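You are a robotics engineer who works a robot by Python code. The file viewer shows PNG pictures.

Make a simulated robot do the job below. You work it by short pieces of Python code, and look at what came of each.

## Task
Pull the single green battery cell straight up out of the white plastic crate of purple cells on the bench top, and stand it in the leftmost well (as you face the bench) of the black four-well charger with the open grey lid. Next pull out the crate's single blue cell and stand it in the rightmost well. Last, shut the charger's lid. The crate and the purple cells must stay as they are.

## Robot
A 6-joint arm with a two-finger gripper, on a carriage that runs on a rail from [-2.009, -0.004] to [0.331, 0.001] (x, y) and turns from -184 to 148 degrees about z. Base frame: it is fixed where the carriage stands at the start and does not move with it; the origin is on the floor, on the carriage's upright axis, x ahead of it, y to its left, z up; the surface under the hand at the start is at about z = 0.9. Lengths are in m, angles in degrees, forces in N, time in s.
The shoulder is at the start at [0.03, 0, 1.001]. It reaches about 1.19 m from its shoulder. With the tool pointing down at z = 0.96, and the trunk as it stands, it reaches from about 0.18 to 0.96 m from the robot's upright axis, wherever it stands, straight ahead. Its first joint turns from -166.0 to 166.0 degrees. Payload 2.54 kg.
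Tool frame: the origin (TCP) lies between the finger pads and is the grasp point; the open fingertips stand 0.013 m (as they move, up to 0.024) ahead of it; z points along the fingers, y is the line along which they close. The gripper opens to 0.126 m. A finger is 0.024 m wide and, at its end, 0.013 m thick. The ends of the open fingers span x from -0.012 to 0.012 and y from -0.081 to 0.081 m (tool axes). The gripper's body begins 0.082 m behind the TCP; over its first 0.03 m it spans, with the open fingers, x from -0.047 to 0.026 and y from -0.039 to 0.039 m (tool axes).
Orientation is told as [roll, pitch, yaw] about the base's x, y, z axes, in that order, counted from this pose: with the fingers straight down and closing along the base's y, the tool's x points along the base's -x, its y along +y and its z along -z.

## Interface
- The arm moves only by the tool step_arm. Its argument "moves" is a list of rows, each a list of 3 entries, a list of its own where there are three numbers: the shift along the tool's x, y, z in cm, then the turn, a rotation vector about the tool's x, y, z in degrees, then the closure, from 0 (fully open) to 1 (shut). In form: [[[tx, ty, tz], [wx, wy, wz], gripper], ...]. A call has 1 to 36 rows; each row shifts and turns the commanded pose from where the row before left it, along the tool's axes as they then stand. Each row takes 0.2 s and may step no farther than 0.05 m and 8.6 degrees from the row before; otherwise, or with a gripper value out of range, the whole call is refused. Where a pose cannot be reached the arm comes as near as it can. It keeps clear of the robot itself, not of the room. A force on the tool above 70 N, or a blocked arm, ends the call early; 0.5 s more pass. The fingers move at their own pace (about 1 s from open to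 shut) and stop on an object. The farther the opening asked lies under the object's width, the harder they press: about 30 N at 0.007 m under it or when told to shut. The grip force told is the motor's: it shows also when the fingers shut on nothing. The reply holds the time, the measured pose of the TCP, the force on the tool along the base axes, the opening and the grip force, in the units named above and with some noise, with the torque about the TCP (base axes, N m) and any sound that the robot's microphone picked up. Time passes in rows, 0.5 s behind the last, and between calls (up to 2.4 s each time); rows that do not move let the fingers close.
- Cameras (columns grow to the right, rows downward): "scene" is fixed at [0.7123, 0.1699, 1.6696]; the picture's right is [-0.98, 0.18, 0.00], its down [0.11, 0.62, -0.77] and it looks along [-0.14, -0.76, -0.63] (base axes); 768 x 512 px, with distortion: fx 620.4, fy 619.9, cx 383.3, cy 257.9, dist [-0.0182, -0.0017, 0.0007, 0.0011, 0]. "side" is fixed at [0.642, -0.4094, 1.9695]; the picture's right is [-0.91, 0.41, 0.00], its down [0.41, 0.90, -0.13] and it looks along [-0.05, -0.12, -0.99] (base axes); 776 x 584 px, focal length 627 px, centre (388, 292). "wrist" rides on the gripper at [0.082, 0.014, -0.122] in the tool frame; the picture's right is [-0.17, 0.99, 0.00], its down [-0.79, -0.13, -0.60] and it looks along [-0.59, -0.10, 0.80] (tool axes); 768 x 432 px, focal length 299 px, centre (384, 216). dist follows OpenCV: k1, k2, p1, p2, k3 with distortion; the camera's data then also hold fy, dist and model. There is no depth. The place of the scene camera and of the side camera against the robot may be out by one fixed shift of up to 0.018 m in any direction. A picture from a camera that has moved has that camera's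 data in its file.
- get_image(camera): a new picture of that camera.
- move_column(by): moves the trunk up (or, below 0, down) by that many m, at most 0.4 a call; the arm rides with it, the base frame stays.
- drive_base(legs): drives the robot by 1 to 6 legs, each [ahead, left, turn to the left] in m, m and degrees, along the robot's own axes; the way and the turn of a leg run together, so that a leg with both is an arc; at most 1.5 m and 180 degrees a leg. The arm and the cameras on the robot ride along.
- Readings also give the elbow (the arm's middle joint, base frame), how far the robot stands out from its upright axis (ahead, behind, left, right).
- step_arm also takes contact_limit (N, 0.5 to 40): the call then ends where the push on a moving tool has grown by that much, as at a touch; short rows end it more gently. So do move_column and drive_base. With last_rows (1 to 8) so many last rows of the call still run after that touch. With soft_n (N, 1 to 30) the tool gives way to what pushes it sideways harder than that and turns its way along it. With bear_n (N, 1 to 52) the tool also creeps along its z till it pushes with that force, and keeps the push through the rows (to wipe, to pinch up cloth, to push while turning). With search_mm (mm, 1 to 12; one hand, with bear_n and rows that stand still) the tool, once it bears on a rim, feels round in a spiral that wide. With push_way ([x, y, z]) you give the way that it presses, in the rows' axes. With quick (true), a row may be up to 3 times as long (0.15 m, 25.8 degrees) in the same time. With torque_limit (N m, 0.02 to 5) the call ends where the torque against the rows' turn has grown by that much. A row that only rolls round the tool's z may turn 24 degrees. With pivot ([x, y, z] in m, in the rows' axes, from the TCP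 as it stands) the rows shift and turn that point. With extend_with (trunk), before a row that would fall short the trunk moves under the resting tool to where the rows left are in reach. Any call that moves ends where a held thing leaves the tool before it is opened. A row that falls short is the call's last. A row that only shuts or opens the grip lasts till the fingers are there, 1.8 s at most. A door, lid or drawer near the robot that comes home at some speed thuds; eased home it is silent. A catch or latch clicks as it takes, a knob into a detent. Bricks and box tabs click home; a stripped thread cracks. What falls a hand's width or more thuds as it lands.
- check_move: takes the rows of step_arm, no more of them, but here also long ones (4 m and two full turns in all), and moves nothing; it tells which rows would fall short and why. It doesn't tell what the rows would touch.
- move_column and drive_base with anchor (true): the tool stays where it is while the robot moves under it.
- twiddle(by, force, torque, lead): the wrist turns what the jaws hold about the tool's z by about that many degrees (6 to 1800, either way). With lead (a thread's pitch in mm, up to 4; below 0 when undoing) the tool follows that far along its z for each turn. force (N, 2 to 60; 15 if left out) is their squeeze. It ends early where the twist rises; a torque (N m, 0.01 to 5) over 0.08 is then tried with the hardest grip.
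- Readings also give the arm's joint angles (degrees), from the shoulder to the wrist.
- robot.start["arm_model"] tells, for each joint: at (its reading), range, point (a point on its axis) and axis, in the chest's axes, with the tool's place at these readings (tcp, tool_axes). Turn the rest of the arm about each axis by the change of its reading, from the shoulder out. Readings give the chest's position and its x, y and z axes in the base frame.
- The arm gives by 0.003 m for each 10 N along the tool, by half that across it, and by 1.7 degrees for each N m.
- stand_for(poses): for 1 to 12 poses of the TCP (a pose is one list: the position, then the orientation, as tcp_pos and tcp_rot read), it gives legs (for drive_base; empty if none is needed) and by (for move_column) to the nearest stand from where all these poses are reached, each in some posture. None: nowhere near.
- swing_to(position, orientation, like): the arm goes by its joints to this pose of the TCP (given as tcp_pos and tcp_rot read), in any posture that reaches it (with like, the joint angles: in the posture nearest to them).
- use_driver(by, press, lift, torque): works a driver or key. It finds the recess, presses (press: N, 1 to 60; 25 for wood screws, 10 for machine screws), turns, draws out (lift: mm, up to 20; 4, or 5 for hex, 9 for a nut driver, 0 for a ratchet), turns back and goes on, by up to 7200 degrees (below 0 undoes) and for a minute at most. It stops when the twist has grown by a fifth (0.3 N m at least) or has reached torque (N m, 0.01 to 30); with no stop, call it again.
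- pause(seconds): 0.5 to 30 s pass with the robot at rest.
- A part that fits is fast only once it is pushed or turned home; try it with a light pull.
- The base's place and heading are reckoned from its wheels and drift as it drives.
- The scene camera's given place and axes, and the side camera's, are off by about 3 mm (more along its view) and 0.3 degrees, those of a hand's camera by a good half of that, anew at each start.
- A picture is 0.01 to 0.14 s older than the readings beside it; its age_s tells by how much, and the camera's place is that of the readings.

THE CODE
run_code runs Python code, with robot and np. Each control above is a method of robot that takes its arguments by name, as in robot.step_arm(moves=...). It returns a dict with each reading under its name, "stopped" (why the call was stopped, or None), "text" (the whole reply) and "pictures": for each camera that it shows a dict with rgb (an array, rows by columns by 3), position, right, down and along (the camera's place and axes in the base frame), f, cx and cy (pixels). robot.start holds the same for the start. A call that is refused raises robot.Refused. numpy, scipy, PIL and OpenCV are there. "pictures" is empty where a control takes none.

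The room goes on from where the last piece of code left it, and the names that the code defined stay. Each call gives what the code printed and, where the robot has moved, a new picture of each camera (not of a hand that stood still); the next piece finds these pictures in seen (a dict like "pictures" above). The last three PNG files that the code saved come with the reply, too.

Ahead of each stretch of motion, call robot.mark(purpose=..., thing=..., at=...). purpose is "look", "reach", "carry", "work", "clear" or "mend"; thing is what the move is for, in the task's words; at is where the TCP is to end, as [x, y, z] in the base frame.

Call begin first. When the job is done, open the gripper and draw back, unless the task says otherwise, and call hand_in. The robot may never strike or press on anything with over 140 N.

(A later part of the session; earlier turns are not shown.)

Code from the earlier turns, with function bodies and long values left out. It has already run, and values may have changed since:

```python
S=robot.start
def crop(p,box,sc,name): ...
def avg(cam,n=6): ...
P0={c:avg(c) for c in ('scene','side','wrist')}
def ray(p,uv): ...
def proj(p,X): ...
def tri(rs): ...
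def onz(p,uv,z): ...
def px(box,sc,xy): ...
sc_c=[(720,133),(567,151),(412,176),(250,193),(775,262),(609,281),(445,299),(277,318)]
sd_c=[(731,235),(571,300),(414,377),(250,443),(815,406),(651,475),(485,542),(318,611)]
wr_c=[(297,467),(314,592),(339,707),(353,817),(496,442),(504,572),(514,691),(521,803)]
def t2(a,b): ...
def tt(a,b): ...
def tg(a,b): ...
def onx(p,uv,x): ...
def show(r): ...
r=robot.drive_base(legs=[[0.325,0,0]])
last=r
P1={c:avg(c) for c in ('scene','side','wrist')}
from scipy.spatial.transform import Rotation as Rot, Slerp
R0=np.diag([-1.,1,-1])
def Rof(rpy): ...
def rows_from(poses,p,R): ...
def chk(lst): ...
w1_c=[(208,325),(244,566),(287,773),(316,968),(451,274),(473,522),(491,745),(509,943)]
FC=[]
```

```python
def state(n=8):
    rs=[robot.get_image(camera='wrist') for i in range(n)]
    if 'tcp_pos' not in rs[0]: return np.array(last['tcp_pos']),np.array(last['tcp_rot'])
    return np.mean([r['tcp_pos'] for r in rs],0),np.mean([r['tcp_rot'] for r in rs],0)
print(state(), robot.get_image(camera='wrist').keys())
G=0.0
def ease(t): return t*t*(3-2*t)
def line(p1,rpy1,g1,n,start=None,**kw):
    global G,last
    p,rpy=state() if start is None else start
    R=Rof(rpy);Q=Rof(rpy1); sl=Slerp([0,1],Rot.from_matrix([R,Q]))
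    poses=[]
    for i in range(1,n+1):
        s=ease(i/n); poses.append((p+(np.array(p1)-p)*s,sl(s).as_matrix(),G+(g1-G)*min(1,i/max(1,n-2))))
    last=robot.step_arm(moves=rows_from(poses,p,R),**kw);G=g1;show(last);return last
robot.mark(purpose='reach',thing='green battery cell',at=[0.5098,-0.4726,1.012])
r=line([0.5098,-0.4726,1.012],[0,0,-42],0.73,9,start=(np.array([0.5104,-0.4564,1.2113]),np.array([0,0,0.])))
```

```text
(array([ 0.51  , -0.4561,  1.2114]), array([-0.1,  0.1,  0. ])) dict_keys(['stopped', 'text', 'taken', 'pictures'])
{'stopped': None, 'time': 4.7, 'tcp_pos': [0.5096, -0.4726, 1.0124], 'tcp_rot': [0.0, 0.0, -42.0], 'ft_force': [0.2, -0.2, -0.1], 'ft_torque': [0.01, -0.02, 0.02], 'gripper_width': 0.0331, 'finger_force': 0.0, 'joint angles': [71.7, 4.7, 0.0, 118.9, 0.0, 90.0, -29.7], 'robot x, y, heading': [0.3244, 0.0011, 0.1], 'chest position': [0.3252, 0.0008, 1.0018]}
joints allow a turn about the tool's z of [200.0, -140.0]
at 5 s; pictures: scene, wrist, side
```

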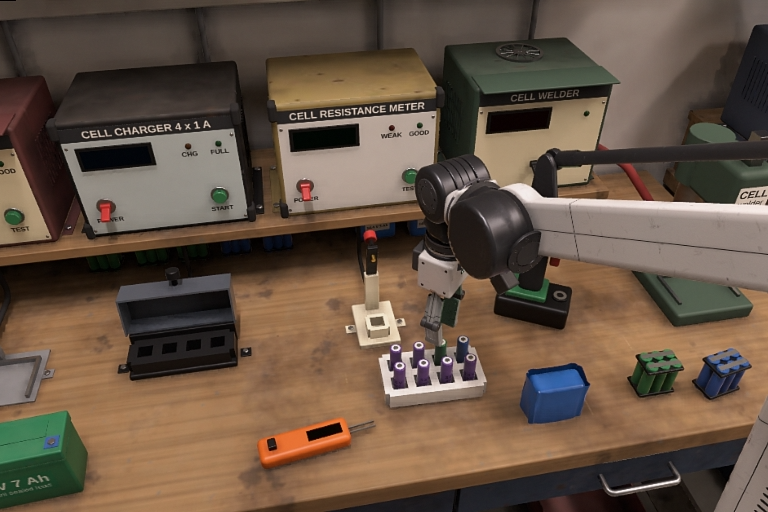

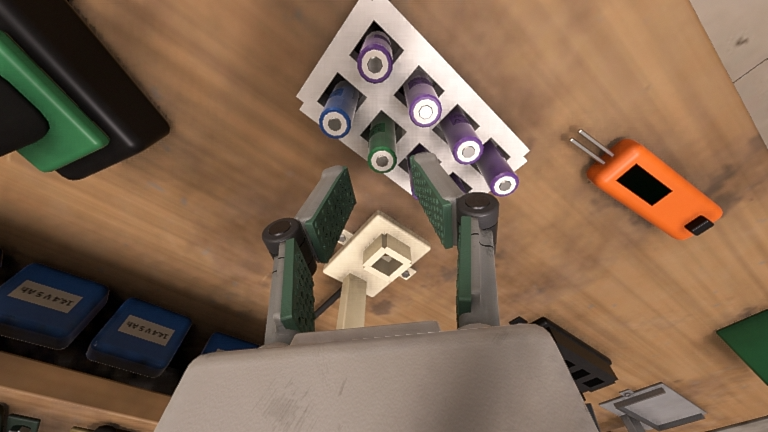

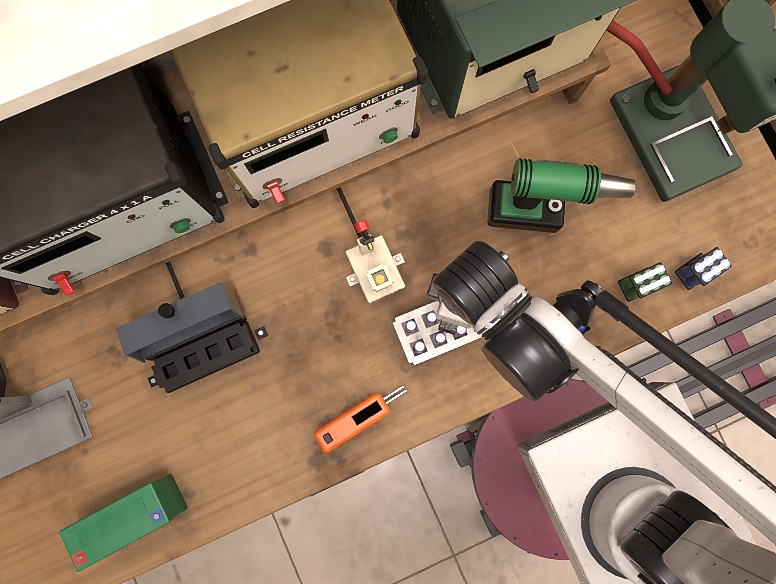

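```python
def state(): return np.array(last['tcp_pos']),np.array(last['tcp_rot'])
def avg(cam,n=8):
    ps=[robot.get_image(camera=cam)['pictures'][cam] for i in range(n)]
    p=dict(ps[-1]); p['rgb']=np.clip(np.mean([np.asarray(q['rgb'],float) for q in ps],0)+.5,0,255).astype(np.uint8)
    for k in ('position','right','down','along'): p[k]=np.mean([q[k] for q in ps],0)
    if cam=='wrist': print('cam pos',p['position'],np.std([q['position'] for q in ps],0))
    return p
P2={c:avg(c) for c in ('scene','wrist')}
crop(P2['wrist'],(250,20,540,280),4,'a.png')
crop(P2['scene'],(370,250,500,410),6,'b.png')
```

```text
cam pos [ 0.4591 -0.4063  1.1347] [0. 0. 0.]
at 5 s; pictures: a.png, b.png
```

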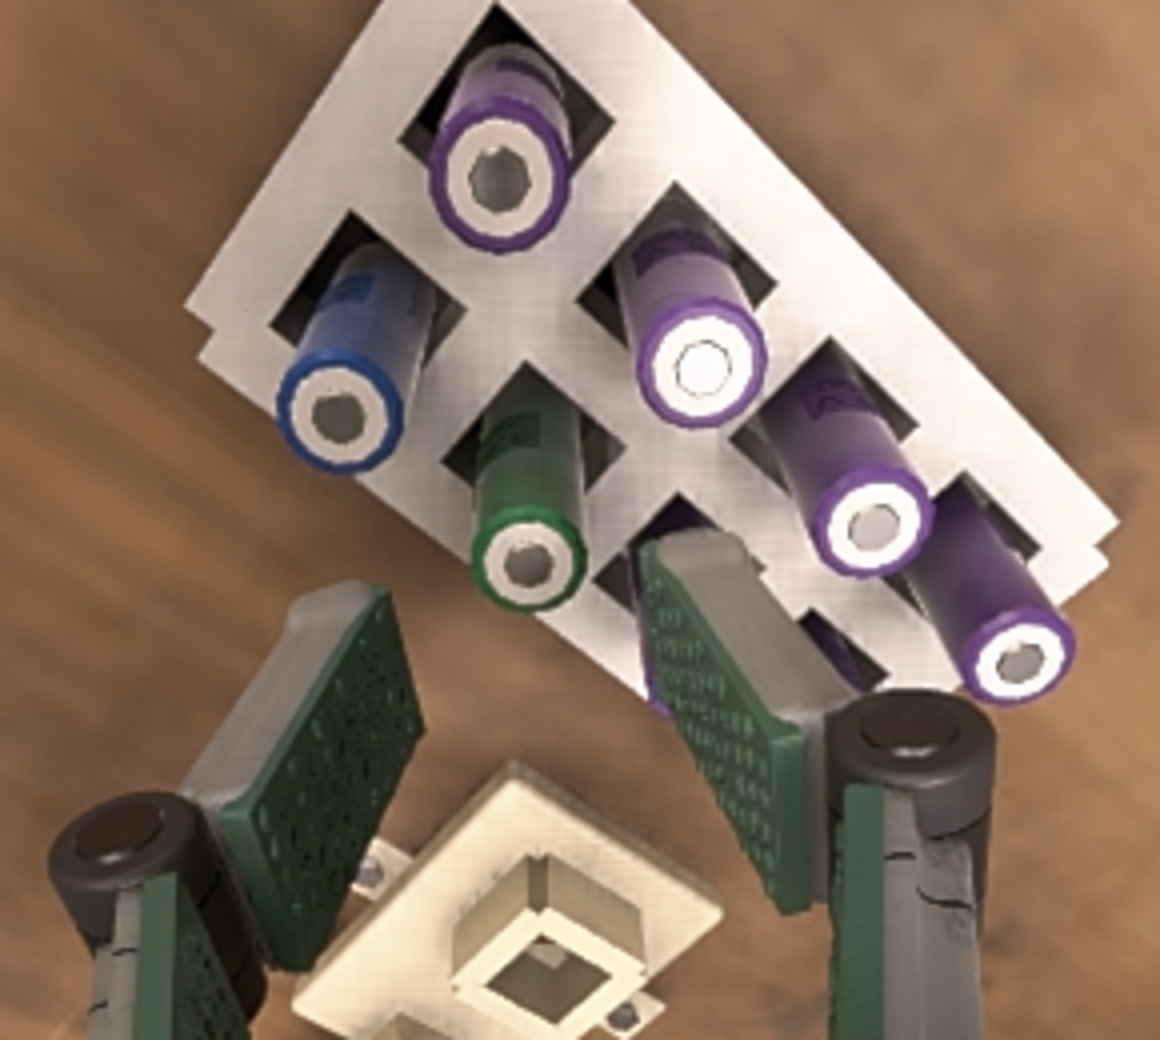

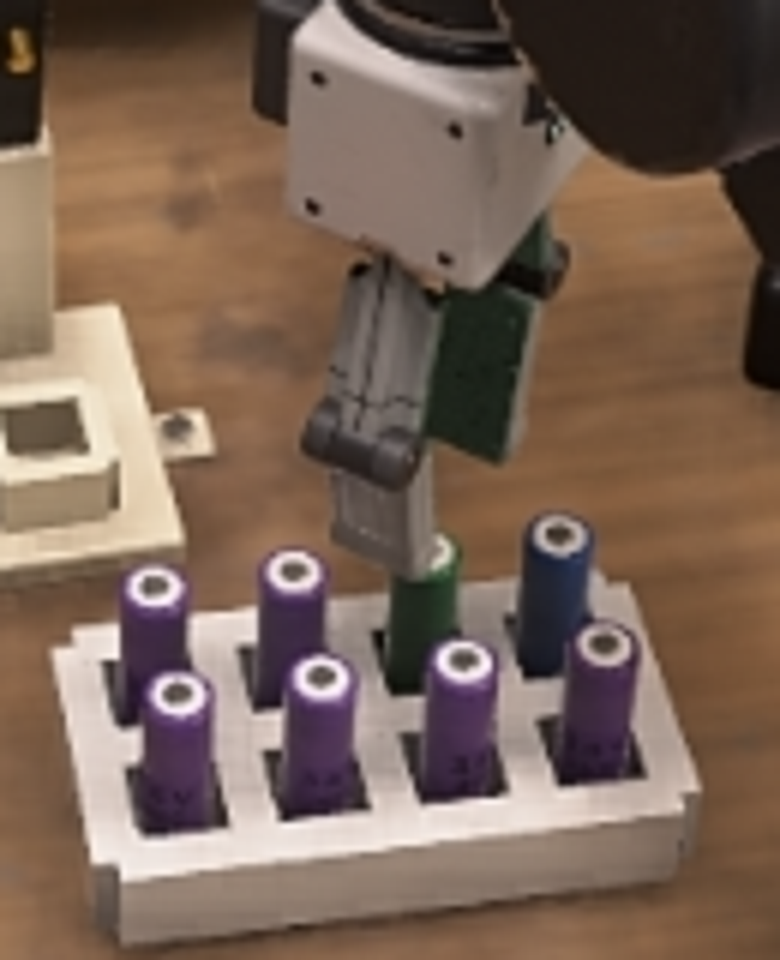

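```python
W=P2['wrist'];p,rpy=state();R=Rof(rpy)
def tool(X): return R.T@(X-p)
for i,xy in [(0,(339,415)),(1,(529,562)),(4,(500,177)),(5,(702,367)),(6,(874,524)),(7,(1019,660))]:
    uv=px((250,20),4,xy)
    X=tri([ray(P0['wrist'],px((370,210),9,wr_c[i])),ray(P1['wrist'],px((335,5),7,w1_c[i])),ray(W,uv)])
    Y=onz(W,uv,0.969)
    print(i,X,Y,tool(Y),Y-FC[i])
def ontx(W,uv,x):
    o,d=ray(W,uv);o=tool(o);d=R.T@d;return o+d*(x-o[0])/d[0]
for n,xy,x in [('L tip',(386,588),.012),('L tip far',(425,728),-.012),('L top',(248,812),.012),('L top far',(306,968),-.012),('R tip',(641,545),.012),('R tip far',(657,692),-.012),('R top',(773,738),.012),('R top far',(781,912),-.012),('Lk',(120,835),.015),('Rk',(910,724),.015)]:
    print(n,ontx(W,px((250,20),4,xy),x))
print(tool(W['position']),R.T@W['right'],R.T@W['down'],R.T@W['along'])
```

```text
0 (array([ 0.4745, -0.4707,  0.9683]), [0.9, 0.6, 1.1]) [ 0.4737 -0.4697  0.969 ] [ 0.0287 -0.0219  0.0434] [ 0.0009 -0.0079  0.0041]
1 (array([ 0.5098, -0.4721,  0.968 ]), [0.9, 0.6, 1.1]) [ 0.5085 -0.4709  0.969 ] [0.002  0.0006 0.0434] [ 0.001  -0.0078  0.0047]
4 (array([ 0.4738, -0.4327,  0.9688]), [0.9, 0.6, 1.3]) [ 0.4731 -0.4316  0.969 ] [0.0546 0.006  0.0434] [ 0.0013 -0.0081  0.0045]
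5 (array([ 0.5095, -0.4341,  0.9689]), [1.0, 0.2, 1.0]) [ 0.509  -0.4331  0.969 ] [0.0268 0.0289 0.0434] [ 0.0011 -0.0086  0.0044]
6 (array([ 0.5457, -0.4353,  0.9685]), [0.9, 0.3, 1.1]) [ 0.5449 -0.4342  0.969 ] [-0.0005  0.0522  0.0434] [ 0.0011 -0.0082  0.0045]
7 (array([ 0.5816, -0.4367,  0.9686]), [1.0, 0.1, 1.1]) [ 0.5807 -0.4356  0.969 ] [-0.0281  0.075   0.0434] [ 0.0007 -0.0085  0.0045]
L tip [ 0.012  -0.0169  0.0214]
L tip far [-0.012  -0.0172  0.0232]
L top [ 0.012  -0.0267 -0.025 ]
L top far [-0.012  -0.0277 -0.0239]
R tip [0.012  0.0174 0.0225]
R tip far [-0.012   0.017   0.0241]
R top [ 0.012   0.0272 -0.0247]
R top far [-0.012   0.027  -0.0242]
Lk [ 0.015  -0.0379 -0.0301]
Rk [ 0.015   0.0393 -0.0296]
[ 0.0819  0.0155 -0.1223] [-0.1668  0.986   0.0001] [-0.7902 -0.1336 -0.5981] [-0.5898 -0.0998  0.8014]
at 5 s; pictures: none, as the robot has not moved
```

```python
CMD=[np.array([0.5097,-0.4726,1.0122]),np.array([0,0,-42.])]
def run(poses,**kw):
    """poses: list of (pos, rpy, g) absolute"""
    global last,G,CMD
    rows=rows_from([(np.array(a,float),Rof(b),g) for a,b,g in poses],CMD[0],Rof(CMD[1]))
    last=robot.step_arm(moves=rows,**kw);show(last)
    G=poses[-1][2]
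    CMD=[np.array(poses[-1][0],float),np.array(poses[-1][1],float)]
    if last['stopped']: CMD=list(state())
    return last
def seg(p1,rpy1,g1,n,start=None):
    p0,r0,g0=start if start is not None else (CMD[0],CMD[1],G)
    p0=np.array(p0,float);r0=np.array(r0,float)
    return [(p0+(np.array(p1)-p0)*ease(i/n),r0+(np.array(rpy1)-r0)*ease(i/n),g0+(g1-g0)*i/n) for i in range(1,n+1)]
T=[0.5089,-0.4713,0.968]
robot.mark(purpose='reach',thing='green battery cell',at=T)
ps=seg(T,[0,0,-42],0.75,5)
ps+=[(T,[0,0,-42],0.80),(T,[0,0,-42],0.92)]
r=run(ps)
P3={c:avg(c) for c in ('scene','wrist')}
crop(P3['wrist'],(250,60,540,320),4,'a.png')
crop(P3['scene'],(370,250,500,410),6,'b.png')
```

```text
{'stopped': None, 'time': 7.0, 'tcp_pos': [0.5089, -0.4705, 0.9686], 'tcp_rot': [0.0, -0.1, -42.0], 'ft_force': [0.2, -0.1, 0.2], 'ft_torque': [0.0, -0.01, -0.01], 'gripper_width': 0.0167, 'finger_force': 23.5, 'joint angles': [71.8, 7.7, 0.0, 125.7, 0.0, 89.9, -29.8], 'robot x, y, heading': [0.3244, 0.0011, 0.1], 'chest position': [0.3252, 0.0008, 1.0018]}
mean force [-0.11, -0.11, 0.16]
joints allow a turn about the tool's z of [200.0, -140.0]
cam pos [ 0.4572 -0.4037  1.0895] [0. 0. 0.]
at 7 s; pictures: scene, wrist, side, a.png, b.png
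```

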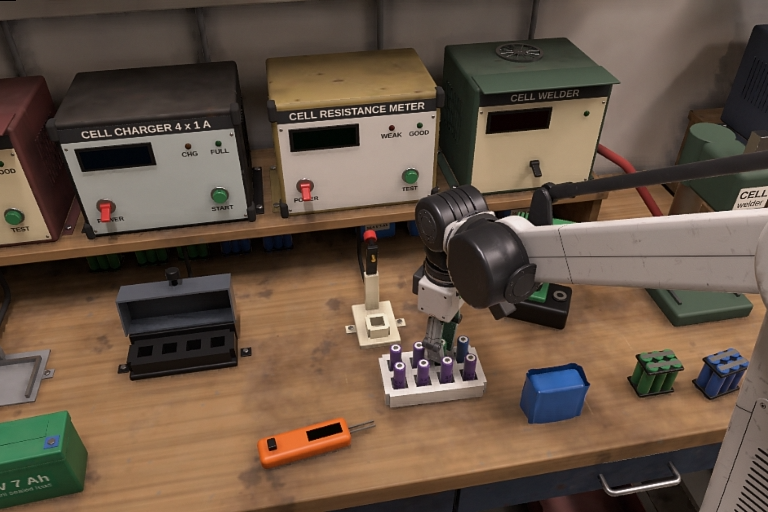

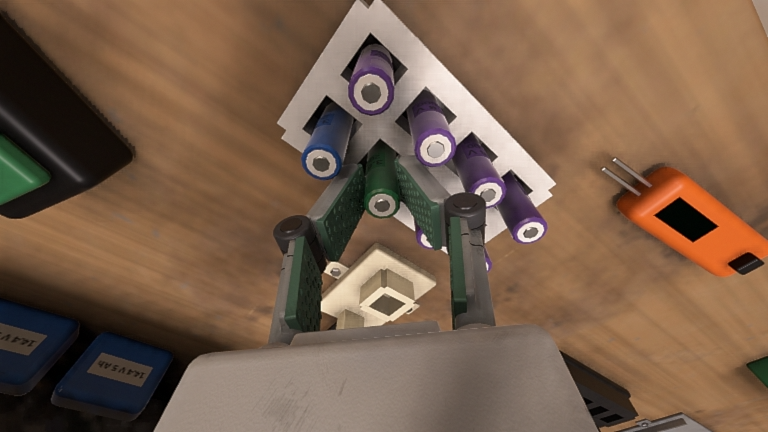

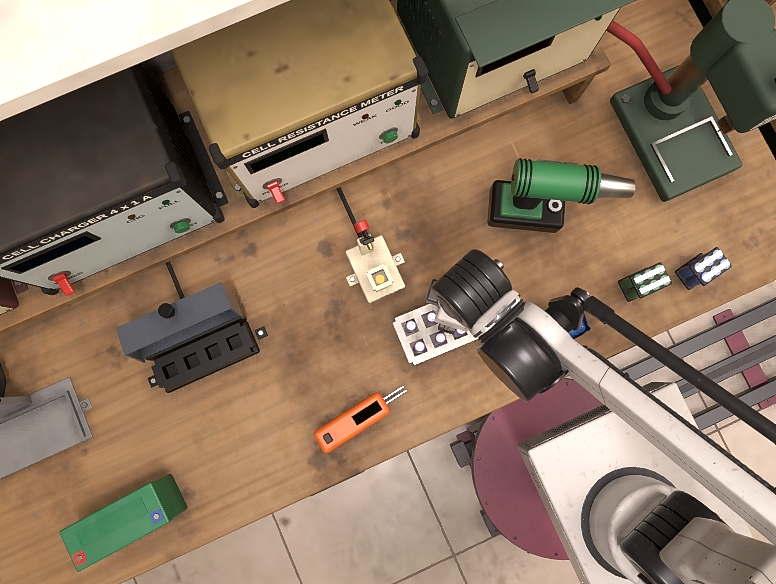

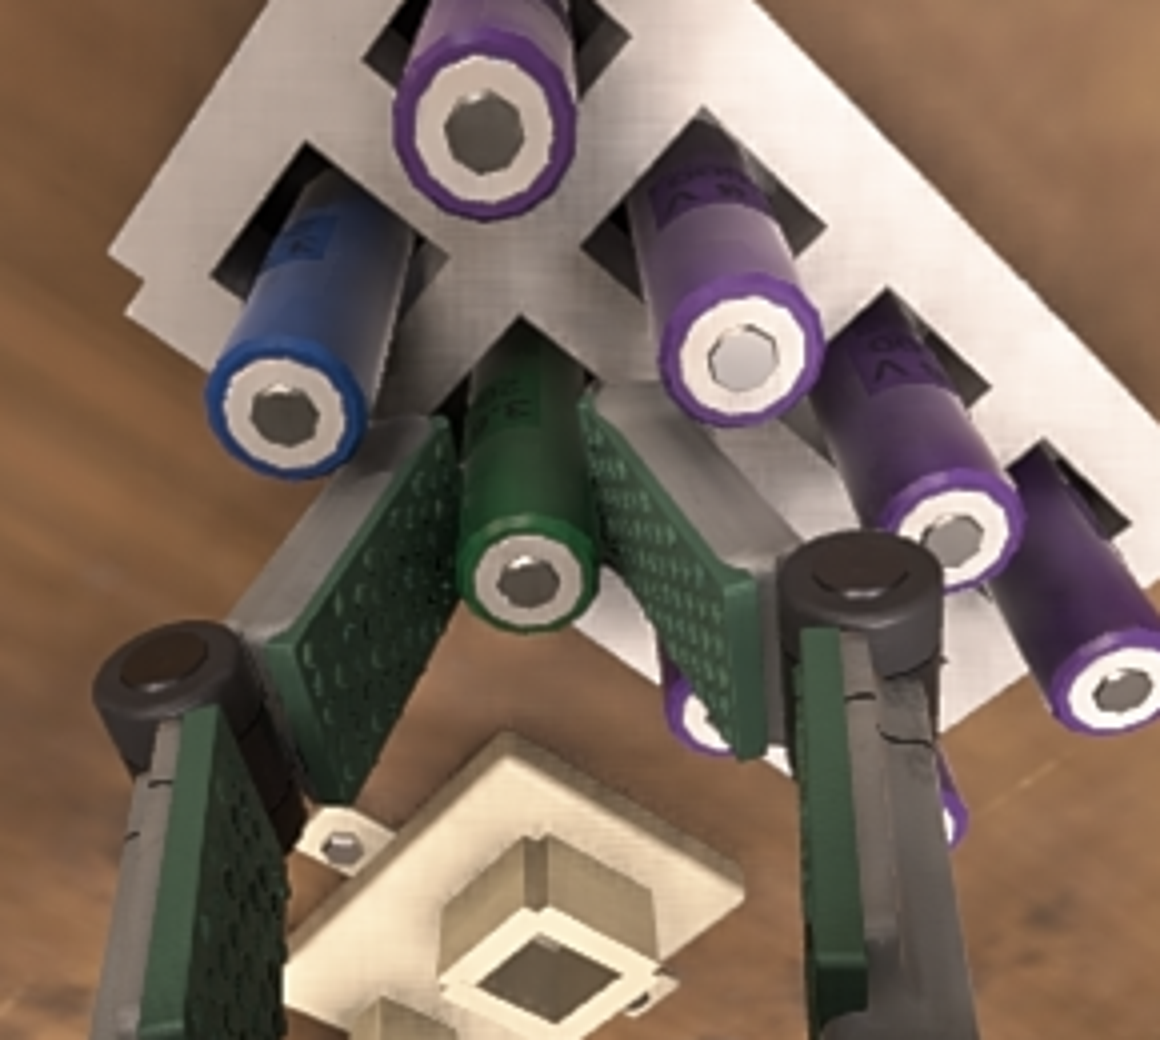

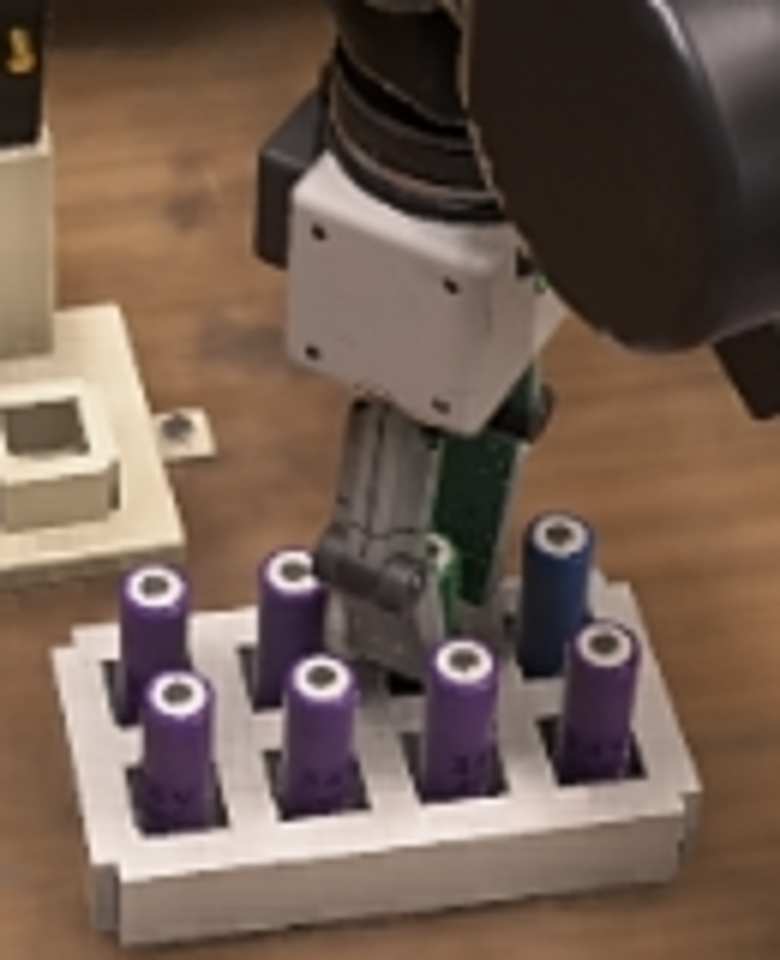

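```python
def e2(i,a,b): return ease(min(1,max(0,(i-a)/(b-a))))
def carry(p1,yaw1,ztop,n=20,g1=None,lift=7,xs=5,dn=5):
    p0,r0=CMD; out=[]; g1=G if g1 is None else g1
    for i in range(1,n+1):
        s=e2(i,xs,n-2)
        x=p0[0]+(p1[0]-p0[0])*s
        sy=s*s if p1[1]<p0[1] else 1-(1-s)**2
        y=p0[1]+(p1[1]-p0[1])*sy
        z=p0[2]+(ztop-p0[2])*e2(i,0,lift)+(p1[2]-ztop)*e2(i,n-dn,n)
        out.append((np.array([x,y,z]),[0,0,r0[2]+(yaw1-r0[2])*s],G+(g1-G)*s))
    return out
p,rpy=state();R=Rof(rpy)
W=P3['wrist']
for i,xy2,xy3 in [(0,(339,415),(286,409)),(1,(529,562),(528,575)),(4,(500,177),(485,126)),(5,(702,367),(741,353))]:
    print(i,tri([ray(P2['wrist'],px((250,20),4,xy2)),ray(W,px((250,60),4,xy3))]),onz(W,px((250,60),4,xy3),0.968),tool(onz(W,px((250,60),4,xy3),0.968)))
H=[0.9703,-0.5688,1.010]
ps=carry(H,-90,1.068)
for a in ps: print(a)
robot.mark(purpose='carry',thing='green battery cell',at=H)
r=run(ps)
P4={c:avg(c) for c in ('scene','wrist','side')}
crop(P4['wrist'],(280,60,540,260),4.5,'a.png')
crop(P4['scene'],(90,255,260,395),6,'b.png')
```

```text
0 (array([ 0.4745, -0.4746,  0.9563]), [0.3, 0.3]) [ 0.4727 -0.4684  0.968 ] [ 0.0283 -0.0227  0.0006]
1 (array([ 0.5127, -0.476 ,  0.9556]), [0.2, 0.2]) [ 0.5077 -0.4692  0.968 ] [0.0018 0.0001 0.0006]
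4 (array([ 0.4746, -0.4349,  0.9482]), [0.3, 0.3]) [ 0.472  -0.4306  0.968 ] [0.0541 0.0049 0.0005]
5 (array([ 0.514 , -0.4357,  0.9526]), [0.1, 0.1]) [ 0.5077 -0.432   0.968 ] [0.0266 0.0278 0.0006]
(array([ 0.5089, -0.4713,  0.9735]), [0, 0, np.float64(-42.0)], 0.92)
(array([ 0.5089, -0.4713,  0.9878]), [0, 0, np.float64(-42.0)], 0.92)
(array([ 0.5089, -0.4713,  1.0074]), [0, 0, np.float64(-42.0)], 0.92)
(array([ 0.5089, -0.4713,  1.0286]), [0, 0, np.float64(-42.0)], 0.92)
(array([ 0.5089, -0.4713,  1.0482]), [0, 0, np.float64(-42.0)], 0.92)
(array([ 0.5167, -0.4713,  1.0625]), [0, 0, np.float64(-42.80837505689577)], 0.92)
(array([ 0.5383, -0.4717,  1.068 ]), [0, 0, np.float64(-45.0587164314975)], 0.92)
(array([ 0.5713, -0.4731,  1.068 ]), [0, 0, np.float64(-48.488848429676835)], 0.92)
(array([ 0.6131, -0.4763,  1.068 ]), [0, 0, np.float64(-52.83659535730542)], 0.92)
(array([ 0.6612, -0.4819,  1.068 ]), [0, 0, np.float64(-57.839781520254895)], 0.92)
(array([ 0.713 , -0.4904,  1.068 ]), [0, 0, np.float64(-63.2362312243969)], 0.92)
(array([ 0.7662, -0.5016,  1.068 ]), [0, 0, np.float64(-68.7637687756031)], 0.92)
(array([ 0.818 , -0.5151,  1.068 ]), [0, 0, np.float64(-74.16021847974511)], 0.92)
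(array([ 0.8661, -0.5297,  1.068 ]), [0, 0, np.float64(-79.16340464269459)], 0.92)
(array([ 0.9079, -0.5442,  1.068 ]), [0, 0, np.float64(-83.51115157032316)], 0.92)
(array([ 0.9409, -0.5568,  1.062 ]), [0, 0, np.float64(-86.94128356850251)], 0.92)
(array([ 0.9625, -0.5655,  1.0476]), [0, 0, np.float64(-89.19162494310423)], 0.92)
(array([ 0.9703, -0.5688,  1.0304]), [0, 0, np.float64(-90.0)], 0.92)
(array([ 0.9703, -0.5688,  1.016 ]), [0, 0, np.float64(-90.0)], 0.92)
(array([ 0.9703, -0.5688,  1.01  ]), [0, 0, np.float64(-90.0)], 0.92)
Traceback (most recent call last):
  File "code13", line 21, in <module>
    r=run(ps)
  File "code12", line 7, in run
    last=robot.step_arm(moves=rows,**kw);show(last)
Refused: row 11 steps farther than a row can; nothing moved
at 7 s; pictures: scene, wrist, side
```

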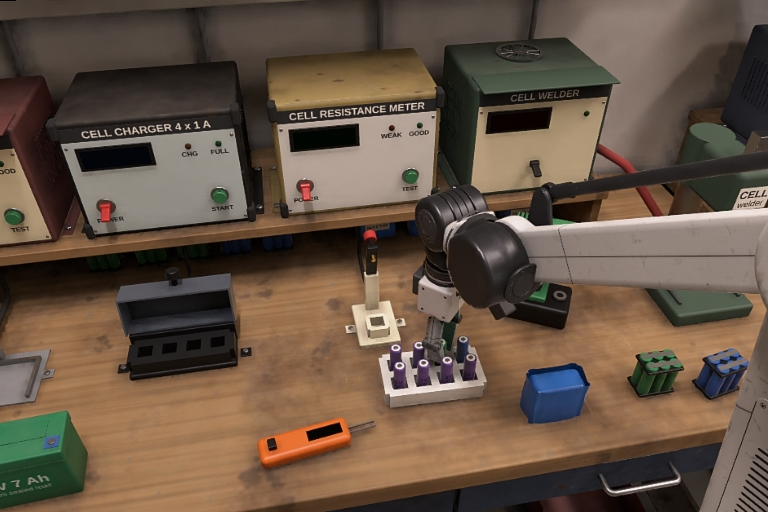

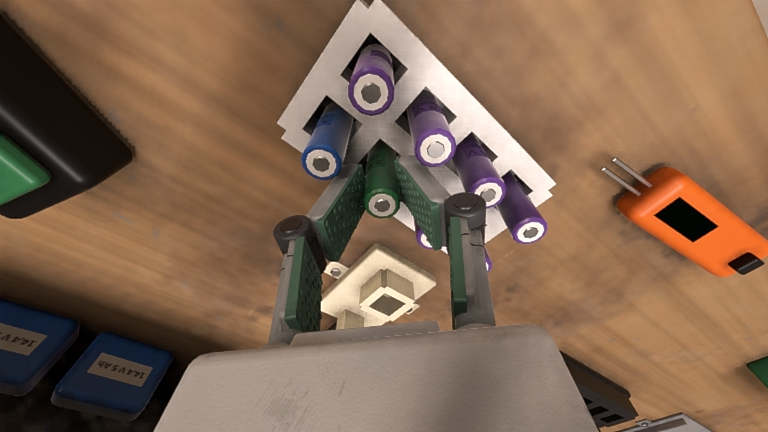

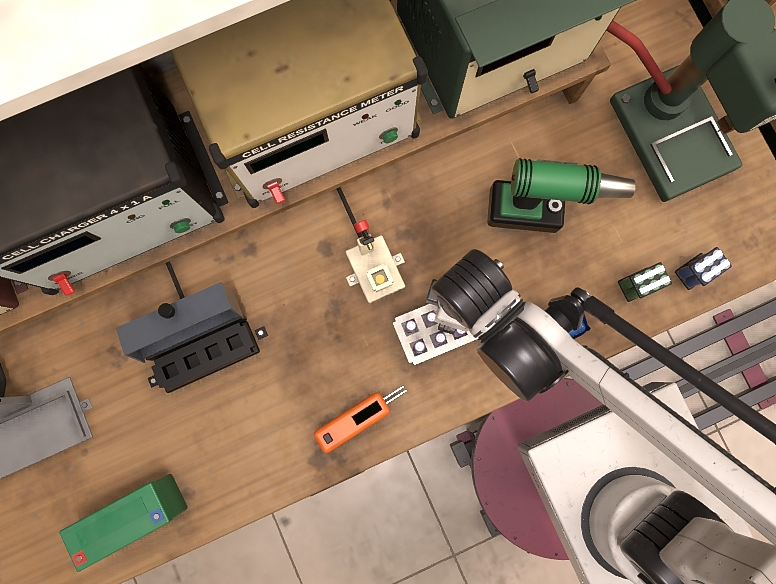

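```python
H=[0.9703,-0.5700,1.010]
ps=carry(H,-90,1.068,n=24)
robot.mark(purpose='carry',thing='green battery cell',at=H)
r=run(ps)
P4={c:avg(c) for c in ('scene','wrist','side')}
def cropg(p,box,sc,name,gam=0.55):
    q={'rgb':(255*(np.asarray(p['rgb'])/255.)**gam).astype(np.uint8)};crop(q,box,sc,name)
cropg(P4['wrist'],(300,60,560,260),4.5,'a.png')
cropg(P4['scene'],(90,255,260,395),6,'b.png')
```

```text
{'stopped': None, 'time': 12.3, 'tcp_pos': [0.9716, -0.5686, 1.0086], 'tcp_rot': [0.1, -0.3, -90.0], 'ft_force': [-0.5, 0.0, -1.2], 'ft_torque': [-0.02, 0.0, 0.0], 'gripper_width': 0.0167, 'finger_force': 22.1, 'joint angles': [42.7, 47.6, 0.0, 98.0, -0.2, 89.8, 47.3], 'robot x, y, heading': [0.3244, 0.0011, 0.1], 'chest position': [0.3253, 0.0008, 1.0018]}
joints allow a turn about the tool's z of [120.0, -220.0]
cam pos [ 0.9862 -0.486   1.13  ] [0. 0. 0.]
at 12 s; pictures: scene, wrist, side, a.png, b.png
```

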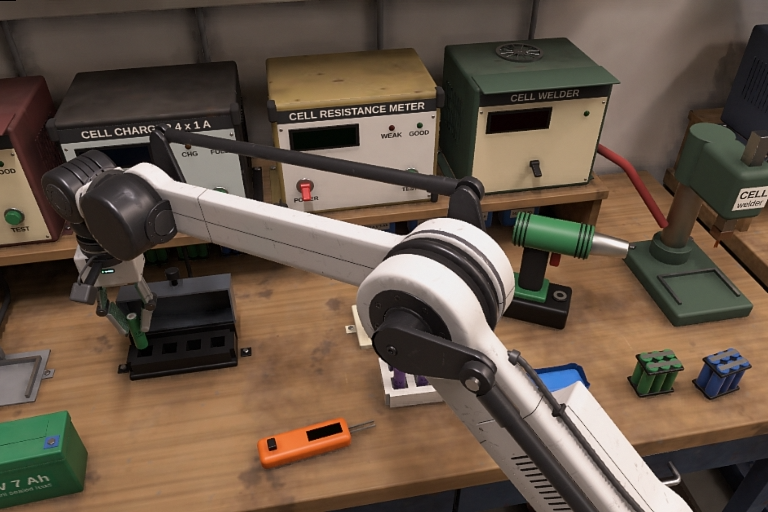

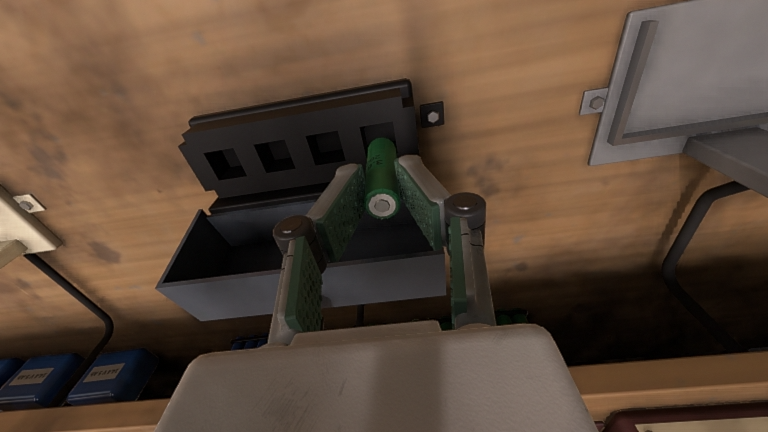

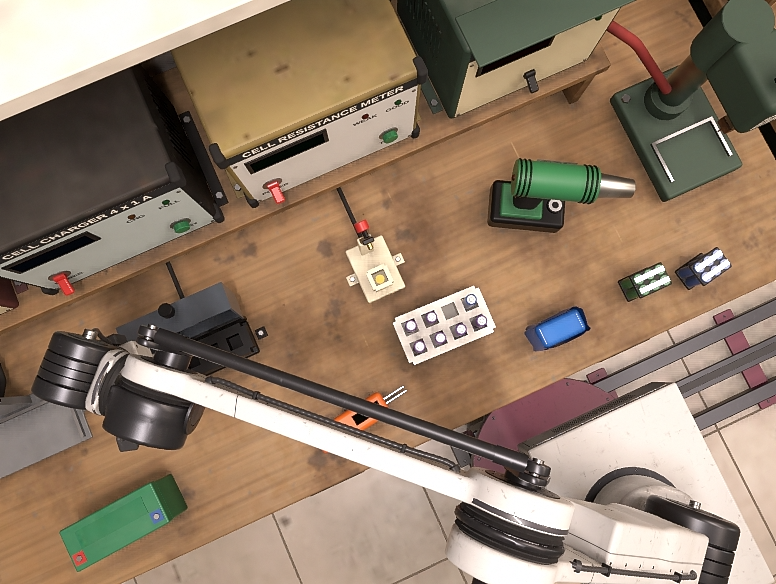

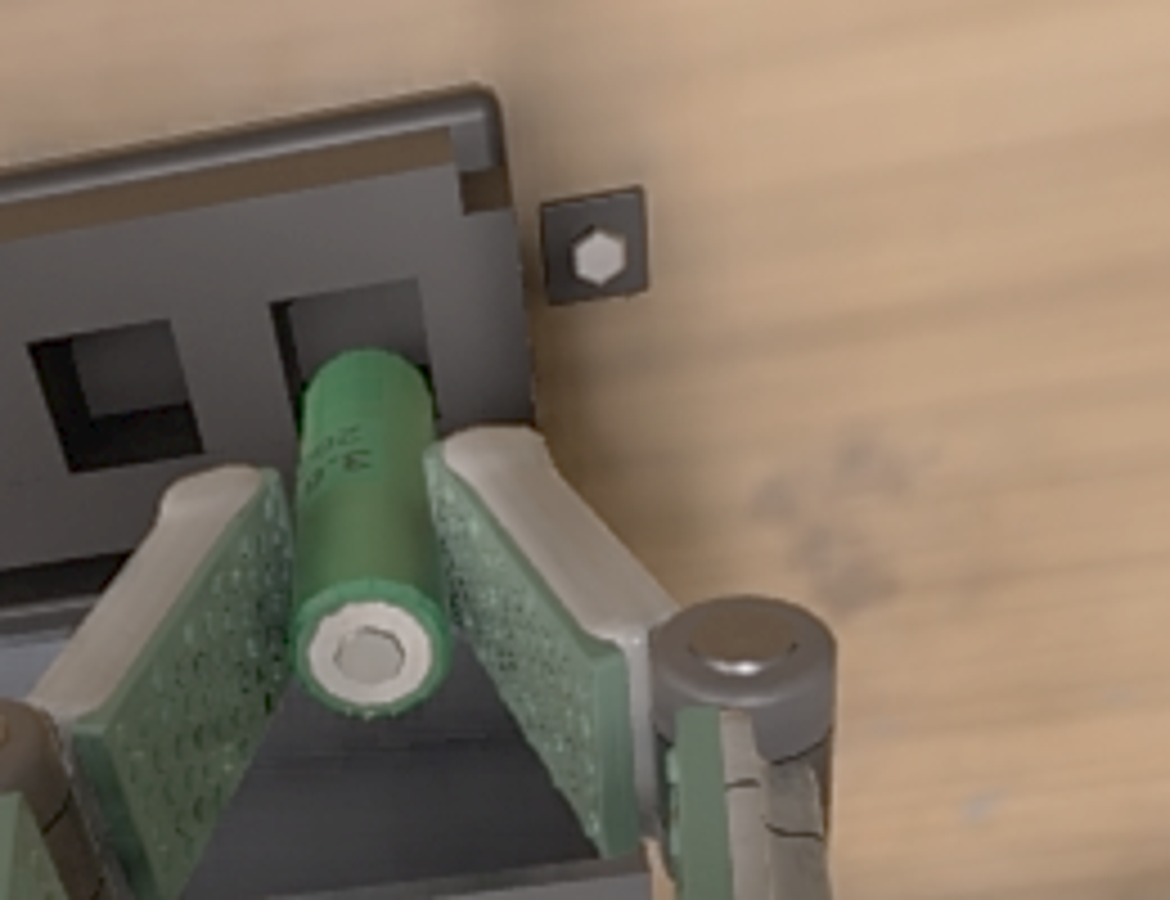

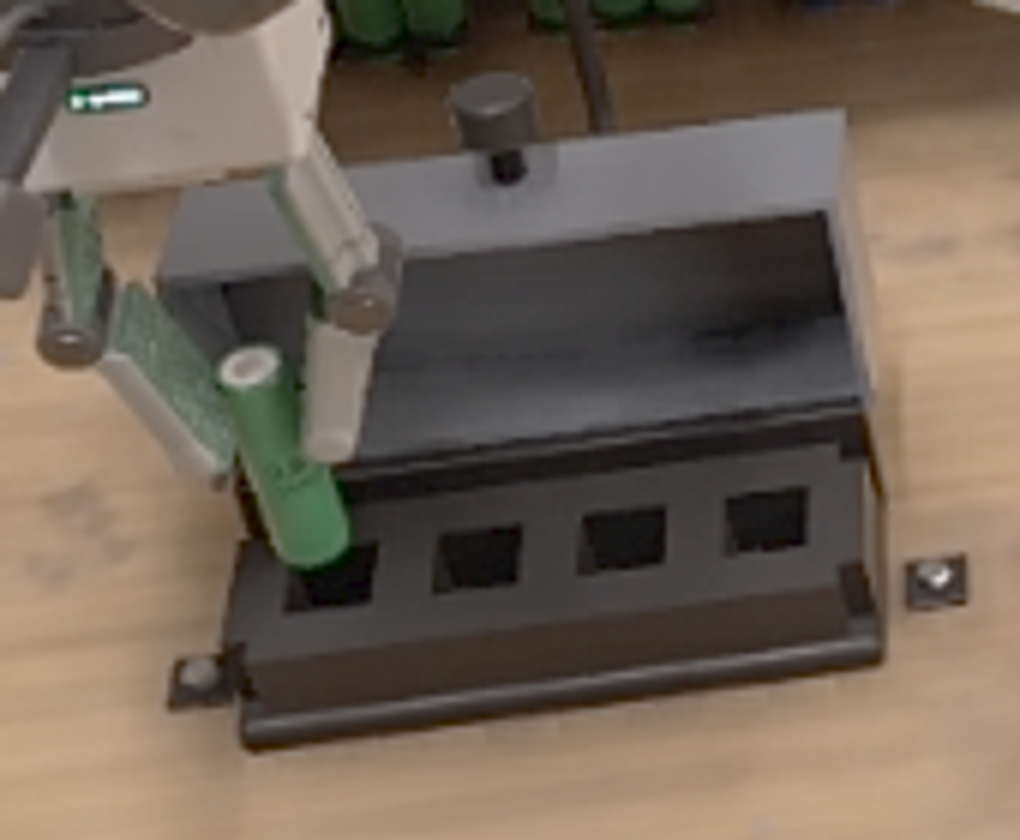

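```python
cropg(P4['wrist'],(190,105,420,200),6,'a.png',0.45)
W=P4['wrist'];p,rpy=state();R=Rof(rpy)
print(tool(W['position']),R.T@W['along'])
for z in (0.930,0.932):
    print(z,[onz(W,px((300,60),4.5,xy),z) for xy in [(270,303),(417,277),(26,344),(170,319),(204,452),(69,474)]])
top=onz(W,px((300,60),4.5,(371,650)),p[2]-0.0003);print('top',top,tool(top))
print('foot front',onz(W,px((300,60),4.5,(362,349)),p[2]-0.0648))
SH=np.array([0.002,-0.0097,0.0045])
sc=dict(P4['scene']);sc['position']=sc['position']+SH
print(tri([ray(sc,px((90,255),6,(250,366))),ray(W,px((300,60),4.5,(371,652)))]))
print(tri([ray(sc,px((90,255),6,(477,558))),ray(W,px((300,60),4.5,(118,399)))]))
print(onz(sc,px((90,255),6,(250,366)),p[2]),onz(sc,px((90,255),6,(316,568)),p[2]-0.0648),onz(sc,px((90,255),6,(332,577)),0.9315))
```

```text
[ 0.082   0.0148 -0.1218] [-0.5889 -0.1002  0.8019]
0.93 [array([ 0.9577, -0.5565,  0.93  ]), array([ 0.9803, -0.5562,  0.93  ]), array([ 0.919 , -0.5565,  0.93  ]), array([ 0.942 , -0.5563,  0.93  ]), array([ 0.9417, -0.5789,  0.93  ]), array([ 0.9188, -0.5791,  0.93  ])]
0.932 [array([ 0.9579, -0.5557,  0.932 ]), array([ 0.9803, -0.5555,  0.932 ]), array([ 0.9197, -0.5558,  0.932 ]), array([ 0.9425, -0.5556,  0.932 ]), array([ 0.9422, -0.578 ,  0.932 ]), array([ 0.9195, -0.5781,  0.932 ])]
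top [ 0.9714 -0.5688  1.0083] [-0.0002 -0.0002  0.0003]
foot front [ 0.9713 -0.5605  0.9438]
(array([ 0.9716, -0.5663,  1.0132]), [0.6, 0.6])
(array([ 0.932 , -0.5655,  0.9359]), [0.2, 0.2])
[ 0.9732 -0.5721  1.0086] [ 0.9712 -0.5618  0.9438] [ 0.9709 -0.5698  0.9315]
at 12 s; pictures: a.png
```

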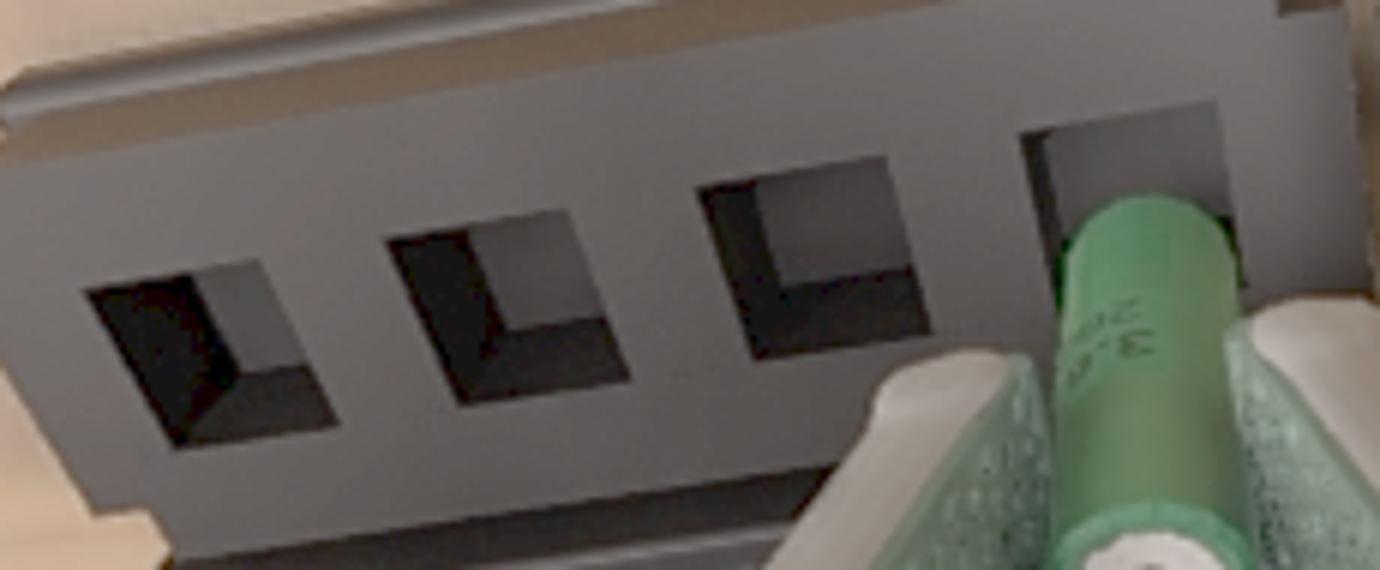

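```python
wl=[[(83,289),(258,258),(341,425),(176,450)],[(383,239),(567,208),(634,380),(459,407)],[(694,187),(886,154),(934,333),(752,360)],[(1017,133),(1216,100)]]
for z in (0.930,0.932,0.934):
    c=[np.array([onz(W,px((190,105),6,xy),z) for xy in w]) for w in wl]
    print(z,[a.mean(0) for a in c],c[3].mean(0)[0]-c[0][:2].mean(0)[0])
z=0.932
for top,bot in [((176,450),(237,376)),((459,407),(503,332)),((752,360),(781,288))]:
    a=onz(W,px((190,105),6,top),z);o,d=ray(W,px((190,105),6,bot));print(a,tri([(a,np.array([0,0,1.])),(o,d)]))
```

```text
0.93 [array([ 0.8538, -0.5675,  0.93  ]), array([ 0.8922, -0.5676,  0.93  ]), array([ 0.9305, -0.5676,  0.93  ]), array([ 0.9688, -0.5563,  0.93  ])] 0.11497669241117325
0.932 [array([ 0.8551, -0.5667,  0.932 ]), array([ 0.8931, -0.5668,  0.932 ]), array([ 0.931 , -0.5668,  0.932 ]), array([ 0.969 , -0.5556,  0.932 ])] 0.11382692548706164
0.934 [array([ 0.8564, -0.5659,  0.934 ]), array([ 0.894, -0.566,  0.934]), array([ 0.9316, -0.5659,  0.934 ]), array([ 0.9692, -0.5549,  0.934 ])] 0.1126771585629498
[ 0.844  -0.5778  0.932 ] (array([ 0.844 , -0.5777,  0.9126]), [0.2, 0.2])
[ 0.8817 -0.578   0.932 ] (array([ 0.8816, -0.5778,  0.9119]), [0.2, 0.2])
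[ 0.9196 -0.5779  0.932 ] (array([ 0.9196, -0.5779,  0.9116]), [0.0, 0.0])
at 12 s; pictures: none, as the robot has not moved
```

```python
def insert(dx,dy,dz,n=9):
    p0=CMD[0];ps=[]
    for i in range(1,n+1):
        s=min(1,i/2)
        ps.append((p0+np.array([dx*s,dy*s,dz*i/n]),CMD[1],G))
    return ps
ps=insert(-0.0023,0.0024,-0.034)
robot.mark(purpose='carry',thing='green battery cell',at=list(map(float,ps[-1][0])))
r=run(ps,contact_limit=3)
print(r['text'])
P5={c:avg(c) for c in ('scene','wrist')}
cropg(P5['wrist'],(280,60,540,260),4.5,'a.png')
cropg(P5['scene'],(90,255,260,395),6,'b.png')
```

```text
{'stopped': None, 'time': 14.6, 'tcp_pos': [0.9686, -0.5676, 0.977], 'tcp_rot': [0.1, -0.3, -90.0], 'ft_force': [0.0, -0.5, -1.3], 'ft_torque': [0.05, 0.06, -0.04], 'gripper_width': 0.0167, 'finger_force': 22.3, 'joint angles': [42.7, 48.1, 0.0, 102.4, -0.2, 89.8, 47.3], 'robot x, y, heading': [0.3244, 0.0011, 0.1], 'chest position': [0.3253, 0.0008, 1.0018]}
joints allow a turn about the tool's z of [120.0, -220.0]
time: 14.6
tcp_pos: [0.9686, -0.5676, 0.977]
tcp_rot: [0.1, -0.3, -90.0]
ft_force: [0.0, -0.5, -1.3]
ft_torque: [0.05, 0.06, -0.04]
gripper_width: 0.0167
finger_force: 22.3
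joint angles: [42.7, 48.1, 0.0, 102.4, -0.2, 89.8, 47.3]
elbow: [0.5988, -0.2254, 1.2972]
joints allow a turn about the tool's z of: [120.0, -220.0]
trunk travel left (down, up): [-0.222, 0.268]
robot x, y, heading: [0.3244, 0.0011, 0.1]
stands out: [0.698, 2.563, 0.306, 0.621]
chest position: [0.3253, 0.0008, 1.0018]
chest axes: [[1.0, 0.0, 0.0], [0.0, 1.0, 0.0001], [0.0, -0.0001, 1.0]]
cam pos [ 0.9834 -0.483   1.0969] [0. 0. 0.]
at 15 s; pictures: scene, wrist, side, a.png, b.png
```

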